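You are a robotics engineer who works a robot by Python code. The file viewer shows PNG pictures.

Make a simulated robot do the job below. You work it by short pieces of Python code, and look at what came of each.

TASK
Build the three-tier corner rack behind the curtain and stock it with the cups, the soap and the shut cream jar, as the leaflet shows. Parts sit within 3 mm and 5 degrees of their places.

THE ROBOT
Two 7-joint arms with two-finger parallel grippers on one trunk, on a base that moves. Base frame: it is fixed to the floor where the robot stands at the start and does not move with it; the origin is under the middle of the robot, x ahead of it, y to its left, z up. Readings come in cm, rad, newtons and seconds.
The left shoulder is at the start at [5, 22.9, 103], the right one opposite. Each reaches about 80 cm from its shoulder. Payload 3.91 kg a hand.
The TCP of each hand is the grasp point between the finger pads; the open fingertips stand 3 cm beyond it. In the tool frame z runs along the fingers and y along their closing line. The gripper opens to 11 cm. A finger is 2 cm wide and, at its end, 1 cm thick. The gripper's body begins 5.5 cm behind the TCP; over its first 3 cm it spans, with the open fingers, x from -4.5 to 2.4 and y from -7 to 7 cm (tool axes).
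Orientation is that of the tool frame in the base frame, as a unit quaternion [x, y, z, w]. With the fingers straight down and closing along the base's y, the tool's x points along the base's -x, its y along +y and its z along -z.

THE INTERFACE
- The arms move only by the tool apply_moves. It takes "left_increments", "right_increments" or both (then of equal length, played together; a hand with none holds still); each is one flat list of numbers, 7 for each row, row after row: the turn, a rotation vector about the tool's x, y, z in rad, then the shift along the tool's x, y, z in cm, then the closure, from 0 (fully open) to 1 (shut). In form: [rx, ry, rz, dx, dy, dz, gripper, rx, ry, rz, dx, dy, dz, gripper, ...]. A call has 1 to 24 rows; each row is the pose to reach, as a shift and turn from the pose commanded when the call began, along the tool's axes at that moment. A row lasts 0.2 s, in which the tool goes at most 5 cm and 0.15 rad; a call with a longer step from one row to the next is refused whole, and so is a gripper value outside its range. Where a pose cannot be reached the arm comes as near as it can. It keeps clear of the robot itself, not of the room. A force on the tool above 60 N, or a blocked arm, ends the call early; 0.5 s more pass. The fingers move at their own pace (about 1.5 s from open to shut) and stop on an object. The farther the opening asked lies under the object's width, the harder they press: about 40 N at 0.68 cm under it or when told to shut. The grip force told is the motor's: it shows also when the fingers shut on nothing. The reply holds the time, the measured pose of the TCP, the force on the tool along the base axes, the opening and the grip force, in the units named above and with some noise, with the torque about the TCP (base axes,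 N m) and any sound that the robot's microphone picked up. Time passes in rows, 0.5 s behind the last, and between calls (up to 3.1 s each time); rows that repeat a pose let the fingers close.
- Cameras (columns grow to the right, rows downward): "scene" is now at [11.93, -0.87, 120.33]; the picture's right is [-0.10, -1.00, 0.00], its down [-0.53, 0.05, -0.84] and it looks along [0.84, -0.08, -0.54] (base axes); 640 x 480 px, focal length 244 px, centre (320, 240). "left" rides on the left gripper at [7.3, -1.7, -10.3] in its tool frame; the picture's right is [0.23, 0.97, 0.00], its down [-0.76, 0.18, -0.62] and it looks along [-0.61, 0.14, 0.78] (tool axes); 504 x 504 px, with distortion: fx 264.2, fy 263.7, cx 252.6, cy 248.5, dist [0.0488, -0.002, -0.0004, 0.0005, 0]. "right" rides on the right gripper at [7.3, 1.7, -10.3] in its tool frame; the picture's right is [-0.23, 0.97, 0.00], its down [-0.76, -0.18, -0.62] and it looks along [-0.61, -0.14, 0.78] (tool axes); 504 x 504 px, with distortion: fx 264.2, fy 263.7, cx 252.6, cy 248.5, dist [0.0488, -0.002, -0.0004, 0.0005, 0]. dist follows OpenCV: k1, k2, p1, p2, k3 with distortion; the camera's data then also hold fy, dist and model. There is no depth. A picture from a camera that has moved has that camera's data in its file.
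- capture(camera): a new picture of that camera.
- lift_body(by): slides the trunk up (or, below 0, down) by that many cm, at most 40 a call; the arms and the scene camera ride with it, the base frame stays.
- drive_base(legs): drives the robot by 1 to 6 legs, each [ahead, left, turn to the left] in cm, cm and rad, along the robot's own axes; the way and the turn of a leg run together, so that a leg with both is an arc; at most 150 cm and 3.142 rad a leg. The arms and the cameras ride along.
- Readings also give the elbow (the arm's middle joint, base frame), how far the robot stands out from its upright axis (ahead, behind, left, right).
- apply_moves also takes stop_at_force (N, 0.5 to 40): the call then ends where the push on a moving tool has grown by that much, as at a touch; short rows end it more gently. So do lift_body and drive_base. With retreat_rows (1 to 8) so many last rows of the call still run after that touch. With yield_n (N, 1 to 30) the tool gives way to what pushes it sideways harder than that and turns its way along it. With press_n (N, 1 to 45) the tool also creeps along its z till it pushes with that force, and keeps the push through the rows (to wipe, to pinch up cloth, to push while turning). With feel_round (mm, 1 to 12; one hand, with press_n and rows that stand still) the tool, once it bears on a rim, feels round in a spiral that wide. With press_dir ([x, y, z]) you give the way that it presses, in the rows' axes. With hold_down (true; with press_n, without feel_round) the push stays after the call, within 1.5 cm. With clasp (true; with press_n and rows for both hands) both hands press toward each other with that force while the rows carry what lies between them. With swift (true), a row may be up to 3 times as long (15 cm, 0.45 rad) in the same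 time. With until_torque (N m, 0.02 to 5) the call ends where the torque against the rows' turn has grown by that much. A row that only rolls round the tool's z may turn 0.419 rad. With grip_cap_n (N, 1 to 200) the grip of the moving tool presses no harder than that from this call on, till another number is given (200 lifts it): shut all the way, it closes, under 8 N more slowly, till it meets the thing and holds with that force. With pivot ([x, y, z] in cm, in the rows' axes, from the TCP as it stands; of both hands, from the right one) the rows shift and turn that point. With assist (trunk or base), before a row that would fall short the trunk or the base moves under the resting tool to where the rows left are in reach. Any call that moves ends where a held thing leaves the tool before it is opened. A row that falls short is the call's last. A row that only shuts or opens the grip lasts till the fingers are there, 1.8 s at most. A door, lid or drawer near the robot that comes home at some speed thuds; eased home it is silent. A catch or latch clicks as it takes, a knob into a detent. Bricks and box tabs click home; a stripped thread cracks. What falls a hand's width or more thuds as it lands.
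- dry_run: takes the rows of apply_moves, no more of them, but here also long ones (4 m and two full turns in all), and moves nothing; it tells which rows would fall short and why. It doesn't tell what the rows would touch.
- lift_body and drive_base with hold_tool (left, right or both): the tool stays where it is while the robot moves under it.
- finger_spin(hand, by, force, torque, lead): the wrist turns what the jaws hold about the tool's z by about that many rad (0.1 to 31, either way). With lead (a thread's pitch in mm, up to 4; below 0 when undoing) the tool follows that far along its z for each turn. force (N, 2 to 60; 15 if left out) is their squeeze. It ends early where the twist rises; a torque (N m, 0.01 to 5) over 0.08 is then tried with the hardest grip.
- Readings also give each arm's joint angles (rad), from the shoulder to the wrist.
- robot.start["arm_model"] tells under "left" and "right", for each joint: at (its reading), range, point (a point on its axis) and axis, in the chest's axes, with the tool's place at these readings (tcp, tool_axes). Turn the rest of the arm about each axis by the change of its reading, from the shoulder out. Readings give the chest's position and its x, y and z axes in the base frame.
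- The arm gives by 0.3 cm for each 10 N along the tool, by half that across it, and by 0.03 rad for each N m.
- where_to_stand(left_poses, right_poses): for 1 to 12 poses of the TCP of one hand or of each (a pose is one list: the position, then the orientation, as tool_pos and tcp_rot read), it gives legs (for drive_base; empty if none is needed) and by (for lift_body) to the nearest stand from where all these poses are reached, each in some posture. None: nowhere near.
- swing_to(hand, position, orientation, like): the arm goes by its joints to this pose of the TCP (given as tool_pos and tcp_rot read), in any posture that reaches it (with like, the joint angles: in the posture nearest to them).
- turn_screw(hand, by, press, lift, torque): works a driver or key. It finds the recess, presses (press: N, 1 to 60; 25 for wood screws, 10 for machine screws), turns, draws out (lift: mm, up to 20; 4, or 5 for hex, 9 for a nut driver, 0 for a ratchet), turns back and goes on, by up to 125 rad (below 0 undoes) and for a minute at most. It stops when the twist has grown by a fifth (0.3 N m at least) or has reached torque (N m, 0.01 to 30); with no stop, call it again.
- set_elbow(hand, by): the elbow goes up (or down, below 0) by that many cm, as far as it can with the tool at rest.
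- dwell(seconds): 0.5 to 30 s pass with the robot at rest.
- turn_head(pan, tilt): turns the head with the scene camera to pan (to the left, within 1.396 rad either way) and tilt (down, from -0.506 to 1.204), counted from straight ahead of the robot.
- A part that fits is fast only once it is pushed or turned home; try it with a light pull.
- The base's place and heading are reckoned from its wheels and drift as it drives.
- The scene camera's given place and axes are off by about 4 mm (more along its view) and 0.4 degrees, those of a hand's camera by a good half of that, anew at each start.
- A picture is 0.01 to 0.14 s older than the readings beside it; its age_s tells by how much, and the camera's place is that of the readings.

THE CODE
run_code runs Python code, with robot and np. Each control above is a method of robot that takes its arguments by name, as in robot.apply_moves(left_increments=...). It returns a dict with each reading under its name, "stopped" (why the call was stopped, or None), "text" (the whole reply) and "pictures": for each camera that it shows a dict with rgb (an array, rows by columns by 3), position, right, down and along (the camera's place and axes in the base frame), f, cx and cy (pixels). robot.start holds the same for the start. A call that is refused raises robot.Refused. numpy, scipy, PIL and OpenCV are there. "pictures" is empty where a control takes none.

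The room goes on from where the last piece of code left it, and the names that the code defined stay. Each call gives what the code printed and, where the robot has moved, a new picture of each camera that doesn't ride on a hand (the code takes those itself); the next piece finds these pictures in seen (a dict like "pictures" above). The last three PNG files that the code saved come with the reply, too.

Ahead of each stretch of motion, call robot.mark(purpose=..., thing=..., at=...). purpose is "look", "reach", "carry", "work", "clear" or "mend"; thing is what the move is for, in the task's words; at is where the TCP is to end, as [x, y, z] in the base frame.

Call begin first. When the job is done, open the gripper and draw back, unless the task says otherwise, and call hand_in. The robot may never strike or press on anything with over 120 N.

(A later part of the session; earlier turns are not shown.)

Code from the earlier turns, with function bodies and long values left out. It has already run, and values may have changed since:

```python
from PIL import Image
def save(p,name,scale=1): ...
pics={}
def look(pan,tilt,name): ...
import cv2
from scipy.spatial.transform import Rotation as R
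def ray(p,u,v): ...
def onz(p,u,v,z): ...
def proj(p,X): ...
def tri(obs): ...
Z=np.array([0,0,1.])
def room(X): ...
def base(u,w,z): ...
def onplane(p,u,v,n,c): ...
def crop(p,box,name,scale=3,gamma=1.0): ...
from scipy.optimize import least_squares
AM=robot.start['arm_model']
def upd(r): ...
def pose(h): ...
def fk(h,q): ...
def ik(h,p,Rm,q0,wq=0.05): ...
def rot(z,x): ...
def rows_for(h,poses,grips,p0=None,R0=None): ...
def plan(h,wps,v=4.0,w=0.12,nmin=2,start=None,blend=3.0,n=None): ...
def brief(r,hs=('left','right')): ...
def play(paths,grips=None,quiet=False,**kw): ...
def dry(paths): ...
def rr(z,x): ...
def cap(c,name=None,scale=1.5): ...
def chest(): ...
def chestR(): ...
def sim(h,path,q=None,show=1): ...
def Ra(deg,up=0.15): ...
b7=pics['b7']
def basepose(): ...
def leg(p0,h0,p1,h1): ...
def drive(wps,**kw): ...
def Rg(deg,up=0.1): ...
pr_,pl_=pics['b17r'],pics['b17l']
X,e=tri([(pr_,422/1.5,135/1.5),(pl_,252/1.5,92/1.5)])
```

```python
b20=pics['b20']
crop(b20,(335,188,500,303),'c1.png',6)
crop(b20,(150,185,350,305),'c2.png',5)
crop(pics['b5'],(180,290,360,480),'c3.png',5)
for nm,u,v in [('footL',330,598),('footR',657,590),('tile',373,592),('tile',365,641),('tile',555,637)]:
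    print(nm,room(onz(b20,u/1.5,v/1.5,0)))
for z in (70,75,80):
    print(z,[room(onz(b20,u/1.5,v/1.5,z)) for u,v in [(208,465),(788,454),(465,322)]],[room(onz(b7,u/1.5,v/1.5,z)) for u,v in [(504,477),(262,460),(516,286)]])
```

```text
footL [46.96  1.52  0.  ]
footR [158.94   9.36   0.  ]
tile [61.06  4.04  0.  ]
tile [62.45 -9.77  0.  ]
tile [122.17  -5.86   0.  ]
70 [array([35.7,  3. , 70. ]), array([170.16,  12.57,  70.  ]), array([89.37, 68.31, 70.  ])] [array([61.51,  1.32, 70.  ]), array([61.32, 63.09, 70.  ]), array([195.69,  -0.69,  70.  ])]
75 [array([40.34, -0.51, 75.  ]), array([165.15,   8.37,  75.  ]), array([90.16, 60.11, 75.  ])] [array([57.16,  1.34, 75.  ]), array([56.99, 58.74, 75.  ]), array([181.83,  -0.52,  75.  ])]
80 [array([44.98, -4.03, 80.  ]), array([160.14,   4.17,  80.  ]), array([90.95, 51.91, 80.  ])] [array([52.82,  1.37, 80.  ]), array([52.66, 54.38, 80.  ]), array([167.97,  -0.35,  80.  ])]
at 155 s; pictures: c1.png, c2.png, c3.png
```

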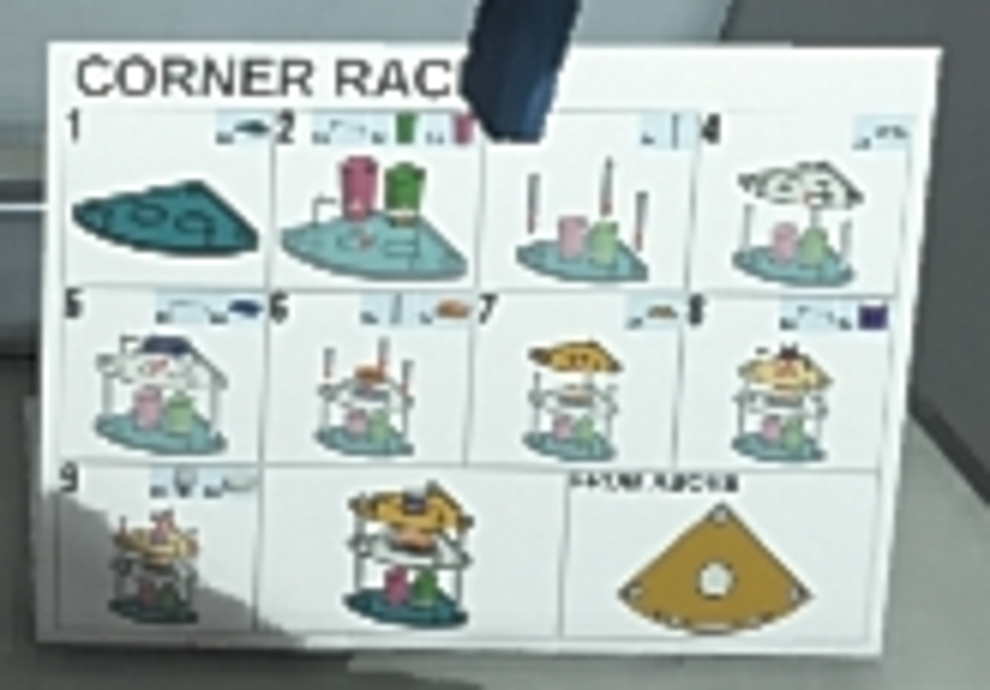

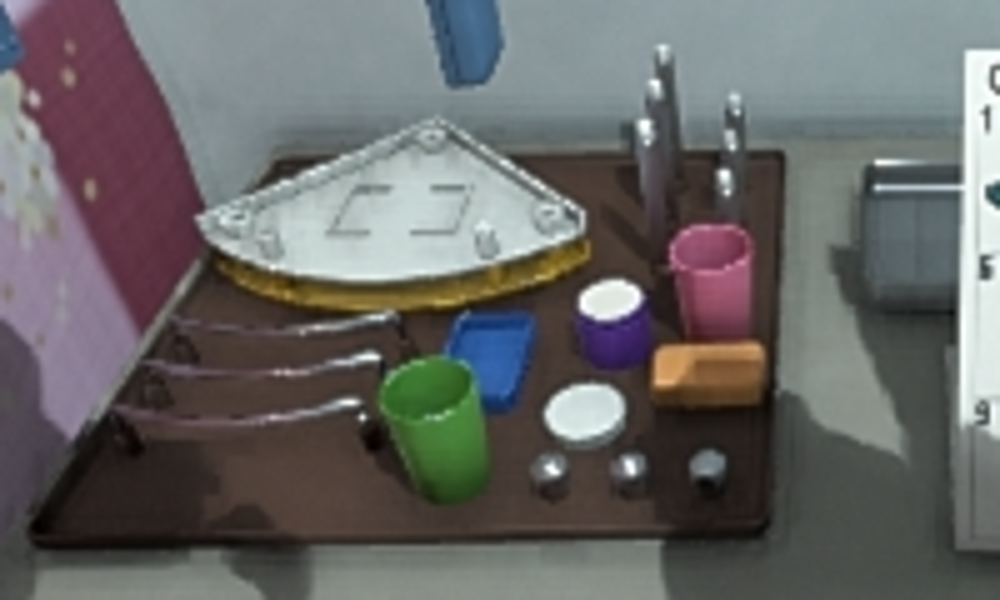

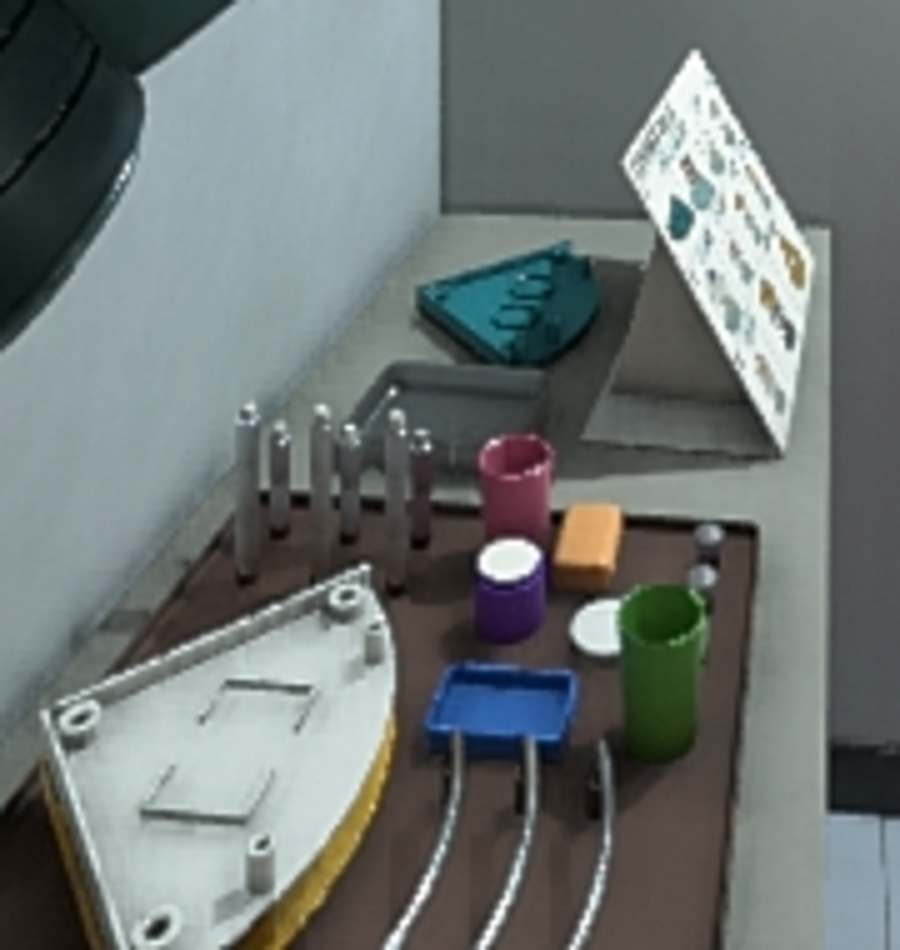

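```python
cL=onz(b20,208/1.5,465/1.5,79);cR=onz(b20,788/1.5,454/1.5,79)
d=cL-cR;d[2]=0;d/=np.linalg.norm(d)
W=d;U=np.array([d[1],-d[0],0]);th=float(np.arctan2(U[1],U[0]));O=np.array([cL[0],cL[1],0])
def vroom(X): X=np.array(X,float);return np.stack([X@U,X@W,X@Z],-1)
def room(X): return vroom(np.array(X,float)-O)
def vbase(u,w,z): return U*u+W*w+Z*z
def base(u,w,z): return O+vbase(u,w,z)
def rr(z,x): return rot(vbase(*z),vbase(*x))
def onf(p,u,v,f): return onplane(p,u,v,U,f+O@U)
def onl(p,u,v,l): return onplane(p,u,v,W,l+O@W)
def brief(r,hs=('left','right')):
    s=f"t={r['time_s']} stopped={r['stopped']}"
    for h in hs:
        s+=f"\n {h}: room {room(r[h+'_tool_pos'])} F {vroom(r[h+'_force'])} w {r[h+'_gripper_width']} gf {r[h+'_grasp_force']} elbow {room(r[h+'_elbow'])} q {np.array(r[h+'_joint angles'])}"
    known=('time_s','left_','right_','trunk travel','robot x','stands out','chest ','head pan','left joints allow','right joints allow','stops so far','stopped in')
    for l in r['text'].split('\n'):
        if not l.startswith(known): s+='\n  >> '+l
    print(s)
DOWN=rr([0,0,-1],[-1,0,0])
print(th,basepose(),room(cR))
print('shelf',[room(onf(b20,u/1.5,v/1.5,34)) for u,v in [(500,33),(500,45)]],room(onf(b20,500/1.5,56/1.5,54)))
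robot.mark(purpose="reach", thing="corner rack", at=list(base(6,-75,128)))
drive([(-31,-58,0)])
look(0.0,0.8,'b21');cap('right','b21r');cap('left','b21l');
```

```text
1.2628323575772449 (array([-58.29, -52.85]), -0.021832357577244776) [  -0.   -117.39   79.  ]
shelf [array([ 34.  , -58.29, 146.18]), array([ 34.  , -58.34, 144.68])] [ 54.   -59.69 144.15]
t=157.3 stopped=None
 left: room [  7.82 -42.08 127.98] F [-0.12  0.38 -0.7 ] w 10.99 gf 0.0 elbow [ -4.9  -16.99 137.12] q [ 2.16  0.69 -1.54  1.76 -1.03  1.87 -1.97]
 right: room [  5.28 -74.67 127.93] F [ 0.38  0.12 -0.2 ] w 10.99 gf 0.0 elbow [  -6.85 -100.4   138.07] q [ 2.25  0.75 -1.61  1.85 -0.95  1.84 -1.97]
base (array([-30.81, -58.  ]), -0.004832357577244872)
b21 {'position': array([ 88.83, -55.77, 138.39]), 'right': array([ 0.95, -0.3 ,  0.  ]), 'down': array([-0.22, -0.68, -0.7 ]), 'along': array([ 0.21,  0.66, -0.72]), 'f': 243.5, 'cx': 320.0, 'cy': 240.0, 'age_s': 0.033}
at 158 s; pictures: scene, b21.png, b21r.png, b21l.png
```

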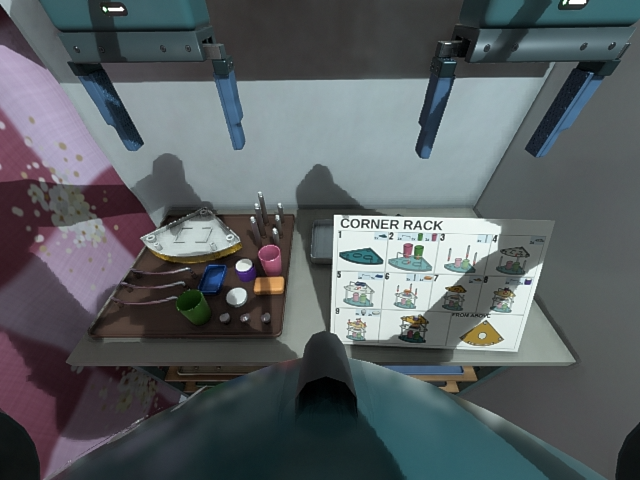

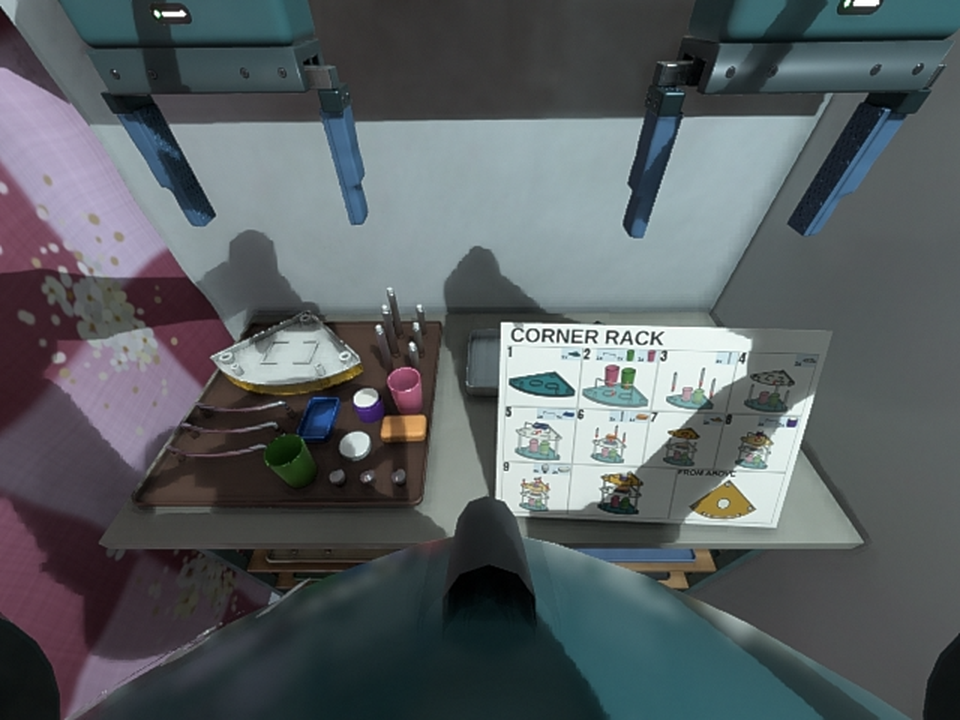

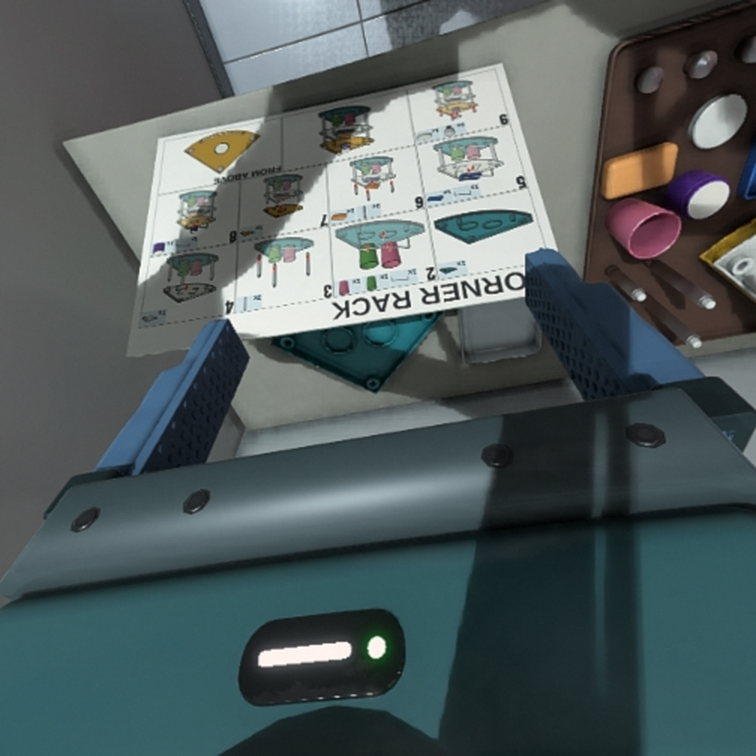

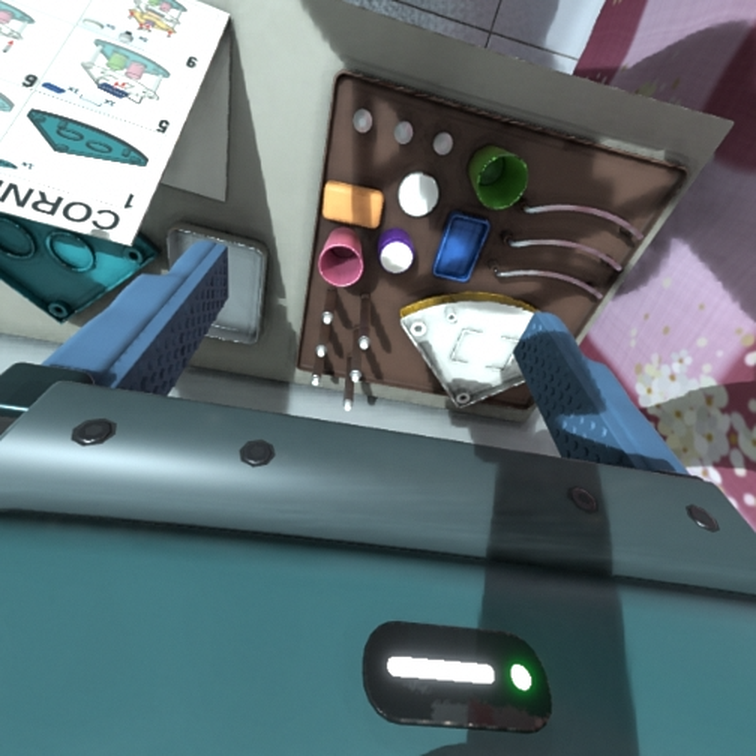

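```python
s,rr_,ll=pics['b21'],pics['b21r'],pics['b21l']
def T(nm,*obs,k=1.5):
    X,e=tri([(p,u/k,v/k) for p,u,v in obs]);print(nm,room(X),e);return room(X)
T('bench FR',(s,864,543),(rr_,62,142))
T('bench FL',(s,100,544),(ll,733,120))
T('leaf TL',(s,500,322),(ll,131,246))
T('leaf TR',(s,832,331),(rr_,127,356))
T('leaf BL',(s,495,514),(rr_,503,63),(ll,232,14))
T('leaf BR',(s,776,528),(rr_,159,137))
T('teal corner socket',(rr_,373,383),(ll,57,310))
T('knob R',(s,399,476),(rr_,650,79),(ll,362,120))
T('lid',(s,354,445),(rr_,717,121),(ll,418,194))
T('jar top',(s,365,398),(rr_,709,200),(ll,395,257))
T('pink top',(s,405,379),(rr_,655,235),(ll,340,264))
T('green top',(s,286,454),(ll,499,181))
T('white R socket',(s,344,353),(ll,419,328),(rr_,741,268))
T('white apex socket',(s,307,318),(ll,463,398))
for nm,a_,b_ in [('L1',(378,326),(364,343)),('L2',(384,306),(355,376)),('L3',(390,289),(348,405)),('S1',(411,344),(327,317)),('S2',(415,324),(321,350)),('S3',(420,306),(316,380))]:
    T(nm,(s,*a_),(ll,*b_))
for nm,u,v in [('teal R',272,342),('teal apex',376,393),('teal Rsock',287,343)]:
    print(nm,room(onz(rr_,u/1.5,v/1.5,81.5)))
for nm,u,v,z in [('teal L',158,253,81.5),('stand rear',228,202,79.5),('bin',268,238,82),('bin',260,345,82),('bin',168,222,82),('wall',300,383,79.5),('tray',337,72,81),('tray',688,168,81),('tray',298,368,81)]:
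    print(nm,room(onz(ll,u/1.5,v/1.5,z)))
```

```text
bench FR [  -2.08 -112.47   82.62] [0.32, 0.32]
bench FL [-1.99 -1.91 81.4 ] [0.37, 0.37]
leaf TL [ 17.17 -60.28 107.13] [0.35, 0.35]
leaf TR [ 13.41 -99.93 109.24] [0.29, 0.29]
leaf BL [  2.14 -59.83  80.91] [0.56, 0.18, 0.55]
leaf BR [  -0.32 -100.44   83.52] [0.27, 0.27]
teal corner socket [ 42.98 -84.52  82.75] [0.29, 0.29]
knob R [  7.44 -44.61  82.71] [0.53, 0.4, 0.45]
lid [ 13.85 -35.57  81.42] [0.57, 0.52, 0.43]
jar top [ 21.34 -36.76  85.45] [0.44, 0.36, 0.34]
pink top [ 22.63 -44.18  89.04] [0.65, 0.36, 0.55]
green top [  8.8  -27.79  88.08] [0.31, 0.31]
white R socket [ 31.43 -30.57  86.36] [0.89, 0.75, 0.67]
white apex socket [ 43.21 -18.8   86.54] [0.69, 0.69]
L1 [ 29.66 -39.23  95.71] [0.56, 0.56]
L2 [ 35.42 -39.26  95.7 ] [0.57, 0.57]
L3 [ 41.86 -39.11  94.98] [0.65, 0.65]
S1 [ 29.68 -44.52  91.24] [0.56, 0.56]
S2 [ 35.49 -44.53  91.16] [0.6, 0.6]
S3 [ 42.18 -44.55  90.35] [0.75, 0.75]
teal R [ 30.94 -99.53  81.5 ]
teal apex [ 46.13 -84.74  81.5 ]
teal Rsock [ 31.69 -97.1   81.5 ]
teal L [ 30.54 -69.53  81.5 ]
stand rear [ 21.5  -60.34  79.5 ]
bin [ 24.17 -54.21  82.  ]
bin [ 43.18 -54.36  82.  ]
bin [ 25.33 -67.53  82.  ]
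wall [ 52.34 -46.86  79.5 ]
tray [  3.75 -47.89  81.  ]
tray [ 3.23 -2.51 81.  ]
tray [ 47.5  -47.56  81.  ]
at 158 s; pictures: none, as the robot has not moved
```

```python
def avg(c,n=8,name=None):
    ps=[robot.capture(camera=c)['pictures'][c] for _ in range(n)]
    p=dict(ps[0]);p['rgb']=np.mean([np.asarray(q['rgb'],float) for q in ps],0)
    for k in ('position','right','down','along'):
        p[k]=np.mean([q[k] for q in ps],0)
    p['sd']=np.std([q['position'] for q in ps],0)
    if name: pics[name]=p
    return p
def rectify(p,o,ex,ey,wcm,hcm,ppc,name=None,gamma=1.0):
    xs,ys=np.meshgrid(np.arange(int(wcm*ppc))/ppc,np.arange(int(hcm*ppc))/ppc)
    X=o+xs[...,None]*ex+ys[...,None]*ey
    uv=proj(p,X.reshape(-1,3)).reshape(xs.shape+(2,)).astype(np.float32)-0.5
    im=cv2.remap(np.asarray(p['rgb'],np.float32),uv[...,0],uv[...,1],cv2.INTER_LANCZOS4)
    im=(255*(np.clip(im,0,255)/255)**gamma).astype(np.uint8)
    if name: Image.fromarray(im).save(name)
    return im
sa=avg('scene',8,'b22');ra=avg('right',8,'b22r');la=avg('left',8,'b22l');print(sa['sd'],ra['sd'])
TL=base(17.2,-60.3,107.6);TR=base(13.4,-100.2,108.2);BL=base(2.6,-59.8,81.2)
ex=(TR-TL)/np.linalg.norm(TR-TL);ey=(BL-TL);ey-=ex*(ey@ex);ey/=np.linalg.norm(ey)
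rectify(sa,TL-ex-ey,ex,ey,43,33,28,'c1.png',0.8);rectify(ra,TL-ex-ey,ex,ey,43,33,28,'c2.png',0.8);
```

```text
[0. 0. 0.] [0. 0. 0.]
at 158 s; pictures: c1.png, c2.png
```

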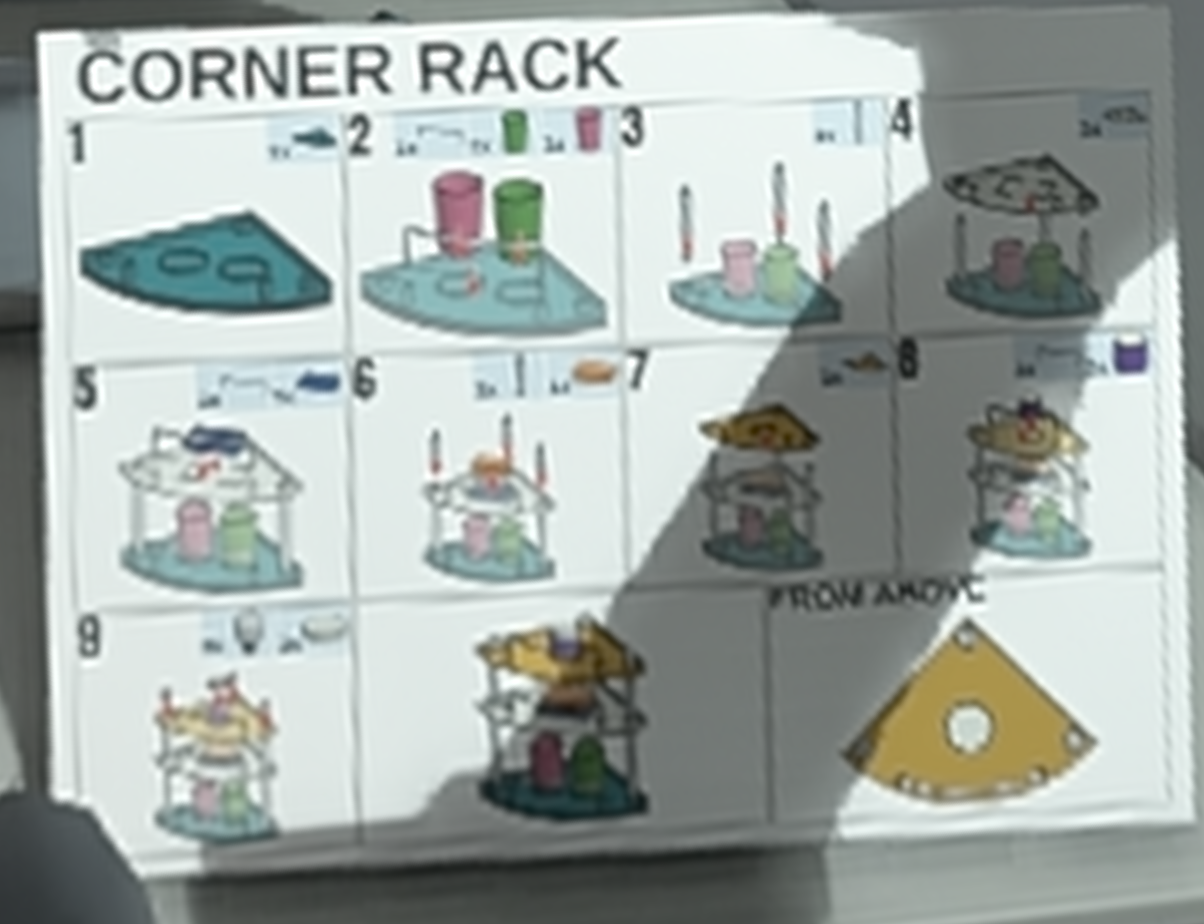

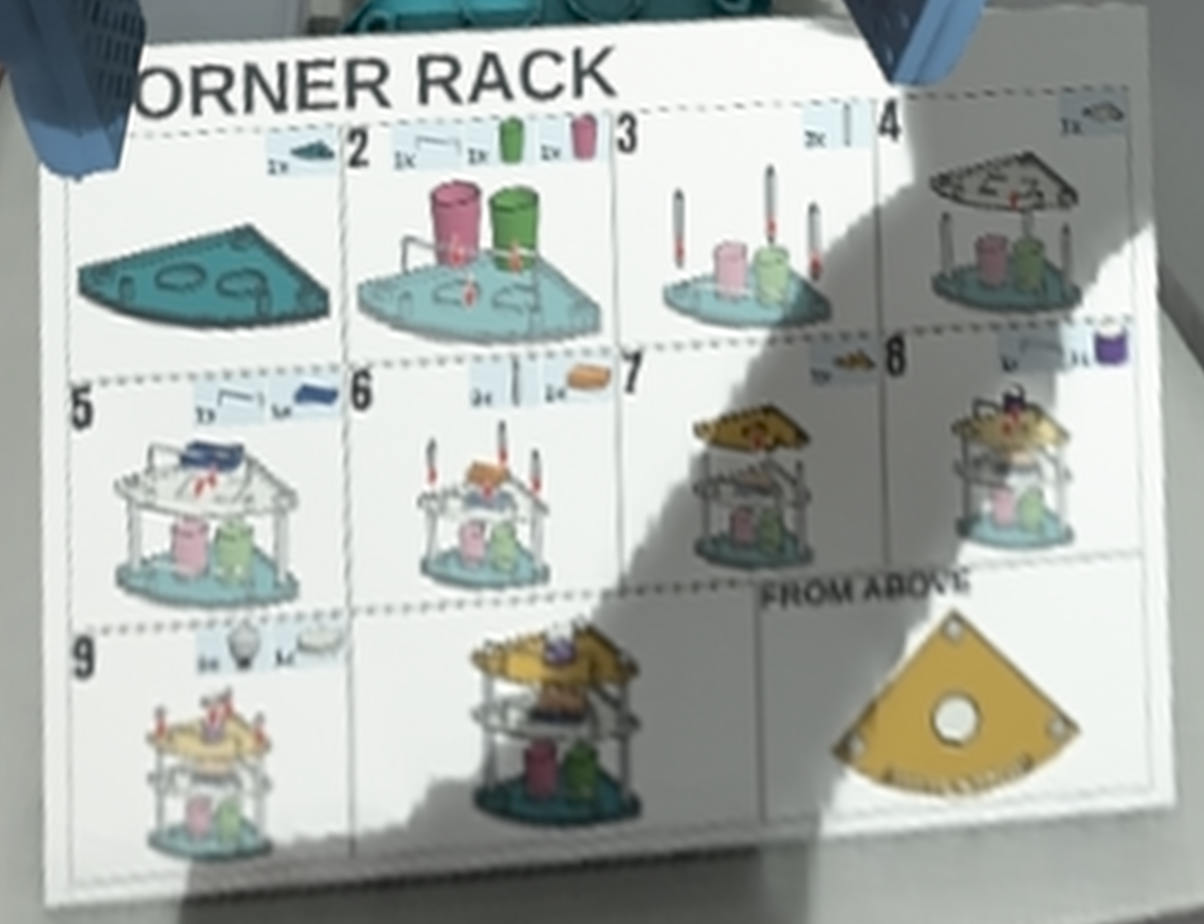

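```python
LA=np.array([17.2,-60.3,108.0]);LB=np.array([13.4,-100.2,108.5])
def segdist(a,b,c,d,n=25):
    P=a+(b-a)*np.linspace(0,1,n)[:,None];Q=c+(d-c)*np.linspace(0,1,2*n)[:,None]
    return np.min(np.linalg.norm(P[:,None]-Q[None],axis=2))
def DZ(deg,tilt=0):
    # fingers down, camera side (tool x) toward the direction deg (0 = wall, 90 = left)
    a=np.radians(deg);return rr([0,0,-1],[np.cos(a),np.sin(a),0])
def test(fb,lb,hd,zc,items):
    c=base(fb,lb,zc);Cm=R.from_euler('z',th+np.radians(hd)).as_matrix()
    for nm,p,deg in items:
        q,e=ik('right',Cm.T@(base(*p)-c),Cm.T@DZ(deg).as_matrix(),np.array([2.0,0.75,-1.5,1.5,-1.0,1.8,np.radians(180-(deg-hd))-1.9]))
        pts=room(fk('right',q)[2]@Cm.T+c)
        print(f"{nm:10s} e{e:.2f} elb",pts[3],'q',q,'leaf %.1f %.1f'%(segdist(pts[1],pts[3],LA,LB),segdist(pts[3],pts[5],LA,LB)))
items=[('rail',(12,-14,84),90),('rail3',(22,-14,84),90),('green',(9,-28,86),180),('post',(42,-39,93),180),('shelf',(30,-19,86),90),('knob',(7,-44,83),180),
('railput',(27.5,-84.5,85),90),('cupR',(34,-88,87),180),('apex',(43,-84.5,94),180),('right',(31.7,-97,94),180),('left',(31.5,-72,94),180),('apexknob',(43,-84.5,114),180),('rknob',(31.7,-97,114),180)]
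for st in [(-28,-54,50,119),(-28,-56,60,119)]:
    print(st);test(*st,items)
```

```text
(-28, -54, 50, 119)
rail       e0.00 elb [ 13.22 -42.25 113.22] q [ 1.4   0.1  -1.87  0.9  -1.5   1.22  0.11] leaf 16.7 19.2
rail3      e0.00 elb [ 10.23 -40.32 111.53] q [ 1.34 -0.02 -1.84  0.33 -1.39  1.27 -0.35] leaf 18.4 21.5
green      e0.00 elb [ 21.37 -53.39 115.31] q [ 1.46  0.55 -1.87  1.73 -1.73  1.23 -1.05] leaf 9.4 10.9
post       e0.00 elb [ 23.67 -62.05 118.05] q [ 1.55  0.84 -1.8   0.95 -1.44  1.36 -2.18] leaf 10.2 12.0
shelf      e0.00 elb [ 14.41 -43.53 112.69] q [ 1.38  0.15 -1.82  0.36 -1.37  1.3  -0.5 ] leaf 15.4 17.6
knob       e0.00 elb [ 23.3  -66.45 113.57] q [ 1.32  0.96 -1.96  2.23 -2.07  1.21 -0.88] leaf 6.6 2.3
railput    e0.00 elb [  3.18 -94.15 118.8 ] q [ 1.53  2.16 -2.05  1.73 -1.63  1.06 -1.12] leaf 14.9 3.1
cupR       e0.00 elb [  6.61 -92.65 117.49] q [ 1.62  2.04 -2.02  1.41 -1.53  1.17 -2.9 ] leaf 11.8 5.5
apex       e0.00 elb [ 13.56 -87.93 118.05] q [ 1.66  1.77 -1.85  1.09 -1.5   1.4  -2.96] leaf 9.8 9.4
right      e2.09 elb [  1.73 -94.63 119.32] q [ 1.53  2.21 -1.76  1.41 -1.57  1.34 -3.  ] leaf 16.3 8.1
left       e0.00 elb [  9.01 -91.34 117.9 ] q [ 1.64  1.96 -1.8   1.85 -1.64  1.41 -2.36] leaf 10.8 8.1
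apexknob   e0.01 elb [ 14.78 -86.46 122.79] q [ 0.94  1.74 -0.59  0.98 -1.69  1.93 -3.  ] leaf 14.3 14.5
rknob      e2.77 elb [  2.33 -94.17 123.02] q [ 1.38  2.2  -1.1   1.34 -1.57  1.88 -3.  ] leaf 18.6 17.6
(-28, -56, 60, 119)
rail       e0.00 elb [ 16.25 -41.73 113.82] q [ 1.42  0.33 -1.86  1.06 -1.53  1.2   0.22] leaf 16.0 19.5
rail3      e0.00 elb [ 16.04 -41.75 112.9 ] q [ 1.38  0.33 -1.83  0.71 -1.44  1.23 -0.14] leaf 15.8 19.2
green      e0.00 elb [ 23.23 -52.2  115.77] q [ 1.46  0.74 -1.89  1.82 -1.76  1.22 -0.97] leaf 10.2 12.7
post       e0.00 elb [ 25.39 -63.2  118.51] q [ 1.57  1.11 -1.82  1.11 -1.46  1.34 -2.1 ] leaf 10.6 13.5
shelf      e0.00 elb [ 19.57 -45.7  114.07] q [ 1.41  0.5  -1.82  0.73 -1.42  1.25 -0.3 ] leaf 13.1 16.0
knob       e0.00 elb [ 25.05 -64.49 114.57] q [ 1.32  1.13 -2.01  2.3  -2.12  1.17 -0.79] leaf 7.7 4.0
railput    e0.00 elb [  3.05 -92.93 119.32] q [ 1.51  2.39 -2.06  1.75 -1.63  1.04 -1.16] leaf 15.5 3.2
cupR       e0.00 elb [  6.36 -91.7  117.23] q [ 1.62  2.28 -1.99  1.43 -1.55  1.19 -2.94] leaf 11.8 5.2
apex       e0.00 elb [ 13.45 -87.56 117.63] q [ 1.65  2.02 -1.8   1.14 -1.54  1.41 -2.97] leaf 9.4 9.0
right      e2.69 elb [  1.84 -93.25 119.97] q [ 1.51  2.44 -1.78  1.44 -1.57  1.31 -3.  ] leaf 16.8 8.4
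left       e0.00 elb [  8.51 -90.74 117.93] q [ 1.61  2.21 -1.78  1.9  -1.65  1.41 -2.39] leaf 11.1 8.1
apexknob   e0.09 elb [ 14.28 -86.38 124.11] q [ 1.2   2.   -0.97  1.04 -1.57  1.87 -3.  ] leaf 15.5 15.8
rknob      e3.47 elb [  2.27 -92.88 123.02] q [ 1.42  2.42 -1.16  1.37 -1.57  1.87 -3.  ] leaf 18.8 17.6
at 158 s; pictures: none, as the robot has not moved
```

```python
def ik_elb(h,p,Rm,q0,ez):
    lo,hi=np.array(AM[h]['range']).T
    def f(q):
        a,b,pts=fk(h,q)
        return np.r_[a-p,20*R.from_matrix(b.T@Rm).as_rotvec(),0.3*(pts[3][2]-ez),0.02*(q-q0)]
    s=least_squares(f,np.clip(q0,lo+1e-3,hi-1e-3),bounds=(lo,hi));return s.x
def cyc(fb,lb,hd,zc,ez,seq):
    c=base(fb,lb,zc);Cm=R.from_euler('z',th+np.radians(hd)).as_matrix()
    cur=(base(15,-40,108),DZ(140))
    q=ik_elb('right',Cm.T@(cur[0]-c),Cm.T@cur[1].as_matrix(),np.array([2.25,0.75,-1.6,1.8,-0.95,1.8,-0.4]),ez-zc)
    print('start q',q)
    for nm,p,deg in seq:
        path=plan('right',[(base(*p),DZ(deg))],start=cur,v=5,w=0.2);m=99
        for pp,Rt in path:
            q,e=ik('right',Cm.T@(pp-c),Cm.T@Rt.as_matrix(),q)
            pts=room(fk('right',q)[2]@Cm.T+c);m=min(m,segdist(pts[1],pts[3],LA,LB),segdist(pts[3],pts[5],LA,LB))
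        cur=path[-1]
        print(f"{nm:10s} e{e:.2f} elb",pts[3],'q',q,'leaf %.1f'%m)
seq=[('rail',(12,-14,84),90),('up',(20,-30,105),90),('via',(32,-55,105),90),('over',(29,-84.5,100),90),('railput',(27.5,-84.5,85),90),('up',(31,-80,103),90),('via',(30,-52,106),90),('knob',(7,-44,83),90),('via',(30,-52,106),90),('post',(42,-39,93),90),('via',(38,-55,110),90),('apex',(43,-84.5,94),90),('right',(31.7,-97,94),90),('apexknob',(43,-84.5,114),90),('via',(30,-52,110),90),('rail3',(22,-14,84),90)]
cyc(-28,-54,55,122,132,seq)
```

```text
start q [ 2.35  1.1  -2.3   2.18 -1.3   1.39 -0.55]
rail       e0.00 elb [ 13.74 -39.61 118.65] q [ 1.5   0.15 -2.21  0.98 -1.23  1.    0.14] leaf 19.7
up         e0.00 elb [ 22.37 -58.62 132.9 ] q [ 2.12  0.79 -2.27  1.74 -1.23  1.25  0.15] leaf 19.8
via        e0.00 elb [ 18.5  -81.42 119.11] q [ 2.43  1.71 -2.28  1.88 -1.63  1.74 -0.41] leaf 11.2
over       e0.00 elb [  1.04 -90.63 109.8 ] q [ 2.15  2.42 -1.7   1.78 -1.95  1.91 -1.29] leaf 4.9
railput    e0.00 elb [ -2.18 -89.05 105.55] q [ 2.25  2.57 -2.06  1.67 -2.13  1.55 -1.36] leaf 0.3
up         e0.00 elb [  4.96 -89.52 110.38] q [ 2.21  2.3  -1.71  1.8  -1.92  1.99 -1.15] leaf 0.8
via        e0.00 elb [ 19.65 -79.99 121.4 ] q [ 2.3   1.61 -2.18  1.93 -1.56  1.69 -0.29] leaf 5.3
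knob       e0.00 elb [ 24.52 -60.75 119.78] q [ 1.53  0.93 -2.35  2.22 -2.16  0.97  0.88] leaf 7.7
via        e0.00 elb [ 19.64 -80.01 121.58] q [ 2.16  1.61 -2.05  1.93 -1.55  1.68 -0.29] leaf 7.5
post       e0.00 elb [ 24.63 -61.23 122.39] q [ 1.64  0.96 -2.09  1.04 -1.29  1.2  -0.6 ] leaf 14.2
via        e0.00 elb [ 20.47 -78.64 122.85] q [ 2.15  1.55 -1.94  1.59 -1.55  1.78 -0.57] leaf 14.5
apex       e0.00 elb [ 13.17 -86.47 116.18] q [ 2.1   1.95 -2.08  1.06 -1.73  1.48 -1.44] leaf 7.6
right      e0.00 elb [  2.11 -92.08 114.94] q [ 1.91  2.34 -1.79  1.25 -1.8   1.52 -1.67] leaf 5.7
apexknob   e0.00 elb [ 15.21 -85.38 121.57] q [ 1.76  1.82 -1.24  1.04 -1.89  1.98 -1.47] leaf 6.8
via        e0.00 elb [ 19.94 -79.55 122.39] q [ 1.75  1.58 -1.52  1.9  -1.5   1.79 -0.28] leaf 12.3
rail3      e0.00 elb [ 13.67 -41.21 112.7 ] q [ 1.27  0.19 -1.66  0.56 -1.61  1.24 -0.23] leaf 11.6
at 158 s; pictures: none, as the robot has not moved
```

```python
def cyc(h,fb,lb,hd,zc,ez,seq,q0,deg0):
    c=base(fb,lb,zc);Cm=R.from_euler('z',th+np.radians(hd)).as_matrix()
    cur=(base(20,-50,110),DZ(deg0))
    q=ik_elb(h,Cm.T@(cur[0]-c),Cm.T@cur[1].as_matrix(),np.array(q0),ez-zc)
    print('start q',q)
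    for nm,p,deg in seq:
        path=plan(h,[(base(*p),DZ(deg))],start=cur,v=5,w=0.2);m=99
        for pp,Rt in path:
            q,e=ik(h,Cm.T@(pp-c),Cm.T@Rt.as_matrix(),q)
            pts=room(fk(h,q)[2]@Cm.T+c);m=min(m,segdist(pts[1],pts[3],LA,LB),segdist(pts[3],pts[5],LA,LB))
        cur=path[-1]
        print(f"{nm:10s} e{e:.2f} elb",pts[3],'q',q,'leaf %.1f'%m)
for st in [(-28,-74,-40,120,128),(-28,-68,-35,120,128)]:
    print(st);cyc('left',*st,seq,[2.16,0.69,-1.54,1.76,-1.03,1.87,-1.2],120)
```

```text
(-28, -74, -40, 120, 128)
start q [ 1.41  1.97 -1.11  2.25 -1.39  1.85 -3.  ]
rail       e0.00 elb [  8.11 -34.48 124.66] q [ 0.3   1.79 -2.22  1.16 -2.61 -0.71 -3.  ] leaf 19.0
up         e0.00 elb [  7.47 -48.92 143.72] q [-0.24  2.54 -1.49  1.76 -2.86 -0.79 -2.58] leaf 26.8
via        e5.48 elb [ 11.93 -54.03 141.82] q [-0.47  2.57 -0.79  1.66 -2.86 -0.83 -2.01] leaf 23.4
over       e10.80 elb [ 15.85 -58.79 138.  ] q [-0.73  2.57 -0.04  1.82 -2.86 -0.37 -1.59] leaf 14.1
railput    e8.51 elb [ 20.17 -62.79 128.83] q [-1.15  2.57  0.14  1.72 -2.86 -0.1  -1.65] leaf 8.5
up         e10.31 elb [ 14.46 -57.33 139.69] q [-0.63  2.57 -0.17  1.77 -2.86 -0.52 -1.63] leaf 9.2
via        e5.62 elb [ 10.77 -52.9  142.59] q [-0.41  2.57 -0.89  1.69 -2.86 -0.85 -2.08] leaf 17.3
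knob       e0.00 elb [  9.57 -37.88 131.33] q [-0.03  2.01 -1.45  2.28 -2.86  0.29 -2.66] leaf 13.5
via        e5.62 elb [ 10.77 -52.9  142.59] q [-0.41  2.57 -0.89  1.69 -2.86 -0.85 -2.08] leaf 13.5
post       e0.00 elb [ 19.4  -51.12 127.69] q [-1.05  2.24 -0.66  0.95 -2.86 -0.96 -2.08] leaf 19.7
via        e5.04 elb [ 14.52 -56.27 139.46] q [-0.64  2.57 -0.75  1.22 -2.86 -1.21 -1.9 ] leaf 20.8
apex       e10.22 elb [ 20.2  -62.64 128.78] q [-1.15  2.57  0.06  1.14 -2.86 -0.69 -1.61] leaf 17.9
right      e14.06 elb [ 19.77 -62.86 130.04] q [-1.11  2.57  0.33  1.56 -2.86 -0.24 -1.58] leaf 12.8
apexknob   e13.03 elb [ 17.56 -60.26 135.32] q [-0.87  2.57 -0.02  0.96 -2.86 -1.19 -1.45] leaf 14.1
via        e7.22 elb [ 10.23 -52.42 142.91] q [-0.38  2.57 -0.92  1.58 -2.86 -1.04 -2.07] leaf 23.8
rail3      e0.00 elb [ 10.61 -35.96 120.09] q [-0.35  1.64 -1.53  0.77 -2.74 -0.9  -2.69] leaf 24.0
(-28, -68, -35, 120, 128)
start q [ 0.75  1.79 -0.52  2.2  -1.33  1.7  -3.  ]
rail       e0.00 elb [  6.79 -28.13 129.02] q [-0.08  1.93 -1.63  1.49 -2.83 -0.46 -2.83] leaf 19.4
up         e3.29 elb [  6.43 -41.62 143.64] q [-0.3   2.57 -1.24  1.81 -2.86 -0.79 -2.47] leaf 31.0
via        e7.87 elb [ 10.87 -45.65 141.32] q [-0.51  2.57 -0.51  1.69 -2.86 -0.74 -1.9 ] leaf 23.7
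over       e14.03 elb [ 16.39 -51.01 135.03] q [-0.89  2.57  0.24  1.75 -2.86 -0.27 -1.59] leaf 12.0
railput    e12.99 elb [ 18.96 -52.94 128.97] q [-1.15  2.57  0.31  1.76 -2.86 -0.02 -1.7 ] leaf 6.4
up         e13.19 elb [ 14.9  -49.7  137.32] q [-0.77  2.57  0.11  1.72 -2.86 -0.42 -1.6 ] leaf 7.0
via        e7.87 elb [  9.39 -44.44 142.35] q [-0.43  2.57 -0.62  1.75 -2.86 -0.75 -1.97] leaf 15.5
knob       e0.00 elb [ 13.92 -36.27 130.22] q [-0.72  2.12 -0.65  2.37 -2.86  0.42 -2.36] leaf 14.3
via        e10.10 elb [  6.31 -42.66 144.16] q [-0.27  2.57 -0.4   2.23 -1.74  0.38 -3.  ] leaf 12.7
post       e0.00 elb [ 18.71 -47.88 128.81] q [-1.11  2.46 -0.54  1.04 -2.86 -0.91 -1.96] leaf 14.2
via        e8.05 elb [ 13.9  -47.87 138.39] q [-0.7   2.57 -0.46  1.19 -2.86 -1.19 -1.79] leaf 23.4
apex       e14.90 elb [ 18.96 -52.9  128.95] q [-1.15  2.57  0.29  1.3  -2.86 -0.4  -1.7 ] leaf 15.3
right      e18.78 elb [ 18.87 -53.28 129.21] q [-1.15  2.57  0.52  1.62 -2.86 -0.08 -1.66] leaf 10.1
apexknob   e17.14 elb [ 15.98 -50.68 135.72] q [-0.86  2.57  0.22  1.2  -2.86 -0.81 -1.51] leaf 11.0
via        e9.28 elb [  8.44 -43.74 142.93] q [-0.38  2.57 -0.63  1.67 -2.86 -0.91 -1.95] leaf 25.2
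rail3      e0.00 elb [ 11.15 -30.79 125.46] q [-0.68  1.88 -1.04  1.17 -2.86 -0.66 -2.6 ] leaf 27.9
at 158 s; pictures: none, as the robot has not moved
```

```python
seq2=[(a,b,(270 if 'rail' in a or a in('over','up') else 220)) for a,b,c in seq]
for st in [(-28,-74,-40,120,130),(-28,-66,-35,120,130)]:
    print(st);cyc('left',*st,seq2,[1.8,1.2,-1.5,2.0,-1.3,1.6,-0.5],240)
```

```text
(-28, -74, -40, 120, 130)
start q [ 1.01  2.2  -0.95  2.16 -1.22  1.51 -1.34]
rail       e0.00 elb [ -9.21 -28.65 118.48] q [ 1.59  2.31 -2.2   1.16 -1.31  1.01 -2.1 ] leaf 23.2
up         e0.00 elb [ -9.54 -30.15 129.64] q [ 1.12  2.39 -1.41  1.76 -1.27  1.36 -1.51] leaf 29.2
via        e0.00 elb [  9.5  -35.14 121.99] q [ 1.05  1.69 -0.98  1.76 -1.5   1.63 -1.65] leaf 20.7
over       e0.00 elb [ 20.58 -56.3  112.83] q [ 1.19  0.84 -1.06  1.58 -1.82  1.79 -0.22] leaf 6.6
railput    e0.00 elb [ 18.66 -55.95 107.33] q [ 0.95  0.8  -1.16  1.5  -1.98  1.49 -0.24] leaf 2.9
up         e0.00 elb [ 20.35 -52.92 114.41] q [ 1.22  0.95 -1.02  1.6  -1.77  1.84 -0.31] leaf 3.2
via        e0.00 elb [  6.54 -33.26 123.37] q [ 1.12  1.81 -1.06  1.82 -1.45  1.62 -1.7 ] leaf 10.5
knob       e0.00 elb [ -3.46 -29.87 126.4 ] q [ 1.09  2.16 -2.17  2.28 -2.16  0.66 -1.42] leaf 13.5
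via        e0.00 elb [  6.64 -33.22 122.53] q [ 1.23  1.8  -1.14  1.82 -1.47  1.65 -1.7 ] leaf 13.5
post       e0.00 elb [ 12.74 -37.97 118.85] q [ 1.09  1.53 -1.37  0.95 -1.42  1.33 -2.34] leaf 22.2
via        e0.00 elb [ 13.97 -39.27 120.09] q [ 1.4   1.47 -1.09  1.44 -1.63  1.88 -1.79] leaf 21.6
apex       e0.00 elb [ 20.72 -64.34 114.28] q [ 1.33  0.6  -1.25  0.73 -1.84  1.55 -1.64] leaf 6.9
right      e0.00 elb [ 19.13 -69.68 113.09] q [ 1.31  0.41 -1.27  0.96 -1.87  1.59 -1.24] leaf 5.5
apexknob   e0.00 elb [ 20.55 -66.52 124.21] q [ 1.7   0.53 -1.24  0.6  -1.84  1.89 -1.7 ] leaf 6.3
via        e0.00 elb [  7.49 -33.66 121.17] q [ 1.46  1.75 -1.19  1.79 -1.49  1.83 -1.69] leaf 13.6
rail3      e0.00 elb [ -0.3  -30.48 114.64] q [ 1.89  2.05 -2.31  0.77 -1.35  1.16 -2.14] leaf 24.1
(-28, -66, -35, 120, 130)
start q [ 0.44  1.92 -0.31  2.17 -1.22  1.51 -1.03]
rail       e0.00 elb [ -5.18 -20.34 126.85] q [ 1.    2.1  -2.07  1.57 -1.08  0.62 -1.83] leaf 23.2
up         e0.00 elb [ -6.86 -23.78 136.01] q [ 0.68  2.33 -1.12  1.97 -1.12  1.13 -1.28] leaf 32.1
via        e0.00 elb [ 14.36 -33.15 113.23] q [ 0.88  1.18 -0.56  1.7  -1.78  1.95 -1.48] leaf 19.8
over       e0.00 elb [ 17.18 -58.56 109.42] q [ 1.16  0.34 -0.82  1.2  -2.19  1.93 -0.37] leaf 2.0
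railput    e0.00 elb [ 14.37 -57.46 103.3 ] q [ 0.94  0.32 -0.9   1.11 -2.29  1.64 -0.4 ] leaf 0.7
up         e0.00 elb [ 18.33 -55.3  110.46] q [ 1.18  0.46 -0.78  1.27 -2.13  2.   -0.41] leaf 1.9
via        e0.00 elb [ 12.1  -29.38 116.5 ] q [ 0.89  1.36 -0.63  1.8  -1.64  1.86 -1.47] leaf 6.5
knob       e0.00 elb [  5.42 -23.96 124.37] q [ 0.42  1.79 -1.46  2.39 -2.33  0.78 -0.88] leaf 13.5
via        e0.00 elb [ 12.01 -29.16 117.32] q [ 0.98  1.39 -0.74  1.8  -1.62  1.83 -1.47] leaf 13.5
post       e0.00 elb [ 13.09 -31.06 114.28] q [ 0.86  1.28 -0.85  1.07 -1.75  1.51 -2.11] leaf 22.5
via        e0.00 elb [ 17.22 -37.03 116.76] q [ 1.28  1.09 -0.83  1.37 -1.82  2.01 -1.66] leaf 22.6
apex       e2.24 elb [ 15.23 -66.74 116.51] q [ 1.43  0.1  -1.1   0.13 -2.05  1.41 -1.81] leaf 7.3
right      e1.83 elb [  9.95 -72.98 116.5 ] q [ 1.43 -0.16 -1.2   0.13 -1.98  1.42 -1.55] leaf 7.3
apexknob   e2.92 elb [ 14.85 -66.49 126.33] q [ 1.75  0.1  -1.13  0.13 -2.01  1.7  -1.81] leaf 8.4
via        e0.00 elb [ 11.59 -28.85 123.56] q [ 2.22  1.4  -2.01  1.77 -1.43  1.74 -1.48] leaf 16.7
rail3      e0.00 elb [ -6.44 -21.14 109.67] q [ 2.17  2.19 -2.19  1.26 -1.86  1.37 -1.75] leaf 24.9
at 158 s; pictures: none, as the robot has not moved
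```

```python
def sd2(a,b,c,d):
    t=np.linspace(0,1,21)[:,None];P=a+(b-a)*t;v=d-c
    s=np.clip((P-c)@v/(v@v),0,1)[:,None];return np.min(np.linalg.norm(P-(c+s*v),axis=1))
def clear(h,q,c,Cm):
    pts=room(fk(h,q)[2]@Cm.T+c);return min(sd2(pts[1],pts[3],LA,LB),sd2(pts[3],pts[5],LA,LB)),pts
def posture(h,P,Rt,c,Cm,q0,want=13,wq=0.3):
    lo,hi=np.array(AM[h]['range']).T;p=Cm.T@(P-c);Rm=Cm.T@Rt.as_matrix()
    def f(q):
        a,b,_=fk(h,q);cl,pts=clear(h,q,c,Cm)
        return np.r_[5*(a-p),100*R.from_matrix(b.T@Rm).as_rotvec(),max(0,want-cl),10*np.maximum(0,lo+0.3-q),10*np.maximum(0,q-hi+0.3),wq*(q-q0)]
    s=least_squares(f,np.clip(q0,lo+1e-3,hi-1e-3),bounds=(lo,hi));return s.x,np.linalg.norm(s.fun[:6])/5
def test2(h,fb,lb,hd,zc,items,q0):
    c=base(fb,lb,zc);Cm=R.from_euler('z',th+np.radians(hd)).as_matrix()
    for nm,p,deg in items:
        q,e=posture(h,base(*p),DZ(deg),c,Cm,np.array(q0));cl,pts=clear(h,q,c,Cm)
        print(f"{nm:10s} e{e:.2f} elb",pts[3],'q',q,'leaf %.1f'%cl)
itL=[(a,b,(270 if 'rail' in a or 'shelf' in a else 220)) for a,b,c in items]
print('left');test2('left',-28,-74,-42,123,itL,[1.8,1.0,-1.7,1.5,-1.3,1.4,-1.0])
itR=[(a,b,(90 if 'rail' in a or 'shelf' in a else 140)) for a,b,c in items]
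print('right');test2('right',-28,-50,42,123,itR,[1.8,1.0,-1.7,1.5,-1.3,1.4,-1.0])
```

```text
left
rail       e0.01 elb [ -7.8  -29.49 119.49] q [ 1.68  2.32 -2.3   1.06 -1.29  0.97 -2.16] leaf 30.0
rail3      e0.00 elb [  0.52 -32.44 113.15] q [ 2.19  2.13 -2.27  0.63 -1.64  1.23 -2.21] leaf 27.3
green      e0.00 elb [ -4.81 -30.76 131.56] q [ 1.03  2.27 -2.24  1.8  -1.27  0.46 -2.51] leaf 30.0
post       e0.00 elb [ 13.66 -39.07 122.07] q [ 1.51  1.54 -1.96  0.93 -1.29  1.21 -2.38] leaf 23.0
shelf      e0.00 elb [ 12.17 -37.72 120.37] q [ 0.71  1.54 -2.27  0.58 -0.02  0.97 -2.38] leaf 23.4
knob       e0.00 elb [  1.02 -31.47 128.67] q [ 1.03  2.06 -2.27  2.21 -2.32  0.52 -1.21] leaf 20.1
railput    e0.09 elb [ 22.06 -61.9  123.06] q [ 1.63  0.73 -2.32  1.48 -1.43  0.88 -0.16] leaf 10.2
cupR       e0.00 elb [ 21.59 -65.86 122.13] q [ 1.59  0.6  -2.26  1.12 -1.22  0.98 -1.31] leaf 13.0
apex       e0.00 elb [ 21.7  -64.71 120.7 ] q [ 1.51  0.65 -1.88  0.76 -1.35  1.3  -1.63] leaf 13.0
right      e0.00 elb [ 20.39 -70.26 120.85] q [ 1.51  0.47 -1.84  0.98 -1.45  1.3  -1.2 ] leaf 13.0
left       e0.00 elb [ 18.96 -46.73 123.41] q [ 1.68  1.24 -2.03  1.7  -1.58  1.22 -1.26] leaf 13.0
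apexknob   e0.00 elb [ 21.23 -64.09 129.24] q [ 1.83  0.66 -1.79  0.76 -1.39  1.68 -1.62] leaf 19.9
rknob      e0.00 elb [ 19.84 -69.51 130.14] q [ 1.84  0.48 -1.76  0.98 -1.34  1.65 -1.21] leaf 20.6
right
rail       e0.00 elb [ 11.35 -41.66 114.76] q [ 1.32 -0.03 -1.9   0.82 -1.54  1.17  0.05] leaf 19.2
rail3      e0.59 elb [  7.69 -39.48 112.87] q [ 1.23 -0.16 -1.63  0.22 -1.64  1.23 -0.44] leaf 21.4
green      e0.00 elb [ 19.71 -52.51 118.72] q [ 1.45  0.42 -2.    1.67 -1.75  1.11 -0.39] leaf 13.0
post       e0.00 elb [ 21.72 -59.43 120.68] q [ 1.51  0.65 -1.91  0.81 -1.34  1.26 -1.59] leaf 13.0
shelf      e0.64 elb [ 11.42 -41.97 114.13] q [ 1.3  -0.02 -1.81  0.2  -1.4   1.23 -0.61] leaf 18.8
knob       e0.11 elb [ 21.45 -57.51 124.55] q [ 1.69  0.57 -2.57  2.13 -2.09  0.76  0.03] leaf 11.2
railput    e0.10 elb [ 18.5  -75.6  131.27] q [-0.89  2.11 -0.76  1.56  0.41  0.38 -2.4 ] leaf 10.5
cupR       e0.00 elb [ 14.33 -83.53 128.3 ] q [-0.43  1.83 -0.76  1.22 -0.58  0.68 -2.61] leaf 12.9
apex       e0.00 elb [ 14.35 -84.18 122.12] q [ 1.54  1.51 -1.97  0.88 -1.29  1.24 -2.39] leaf 13.0
right      e0.00 elb [  6.52 -90.15 127.92] q [ 0.88  1.89 -1.66  1.14 -0.99  1.01 -2.65] leaf 13.0
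left       e0.00 elb [ 10.26 -87.67 127.4 ] q [ 0.58  1.78 -1.08  1.74 -1.46  1.06 -1.73] leaf 12.9
apexknob   e0.03 elb [ 13.93 -84.53 125.39] q [ 2.57  1.5  -2.27  0.88 -1.72  1.84 -2.37] leaf 17.1
rknob      e0.00 elb [  2.37 -92.04 128.61] q [ 1.16  2.02 -1.12  1.14 -1.44  1.71 -2.54] leaf 21.7
at 158 s; pictures: none, as the robot has not moved
```

```python
robot.mark(purpose="look", thing="leaflet", at=list(base(4,-76,105.5)))
drive([(-54,-58,0)])
Rl=rr([np.cos(np.radians(48)),0,-np.sin(np.radians(48))],[-1,0,0])
path=plan('right',[(base(-5,-77,112),Rl),(base(4,-77,105.5),Rl)],blend=4)
sim('right',path,show=3)
r=play({'right':path})
p=avg('right',4,'lf1')
rectify(p,TL-ex-ey,ex,ey,43,24,32,'c1.png',0.9);
```

```text
t=160.5 stopped=None
 left: room [-15.08 -42.15 128.1 ] F [-0.54  0.04  0.2 ] w 10.99 gf 0.0 elbow [-27.8  -16.75 137.22] q [ 2.16  0.69 -1.54  1.76 -1.03  1.87 -1.97]
 right: room [-17.35 -74.58 128.11] F [ 1.04 -0.3  -0.9 ] w 10.99 gf 0.0 elbow [ -29.63 -100.38  138.34] q [ 2.25  0.75 -1.61  1.85 -0.95  1.84 -1.97]
base (array([-53.73, -58.  ]), 0.008167642422755028)
0 tcp [-16.36 -74.78 126.81] elb [ -29.76 -100.87  137.59] wr [-17.36 -74.74 145.79] q [ 2.24  0.77 -1.62  1.89 -1.03  1.79 -1.98] e0.00
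3 tcp [-10.39 -75.95 119.02] elb [ -30.02 -103.36  133.81] wr [-17.97 -75.94 136.45] q [ 2.12  0.88 -1.72  2.1  -1.52  1.49 -1.92] e0.00
6 tcp [ -3.9  -76.95 111.35] elb [ -28.91 -104.12  129.26] wr [-16.61 -76.95 125.47] q [ 1.91  0.92 -1.87  2.16 -2.14  1.23 -1.75] e0.00
9 tcp [  4.  -77.  105.5] elb [ -25.25 -101.08  126.7 ] wr [ -8.71 -77.   119.62] q [ 1.76  0.78 -1.92  1.84 -2.23  1.04 -1.81] e0.00
t=163.0 stopped=None
 right: room [  3.83 -76.82 105.31] F [-0.69  0.2   0.8 ] w 10.99 gf 0.1 elbow [ -25.24 -101.47  127.24] q [ 1.76  0.77 -1.93  1.85 -2.24  1.03 -1.8 ]
at 163 s; pictures: scene, c1.png
```

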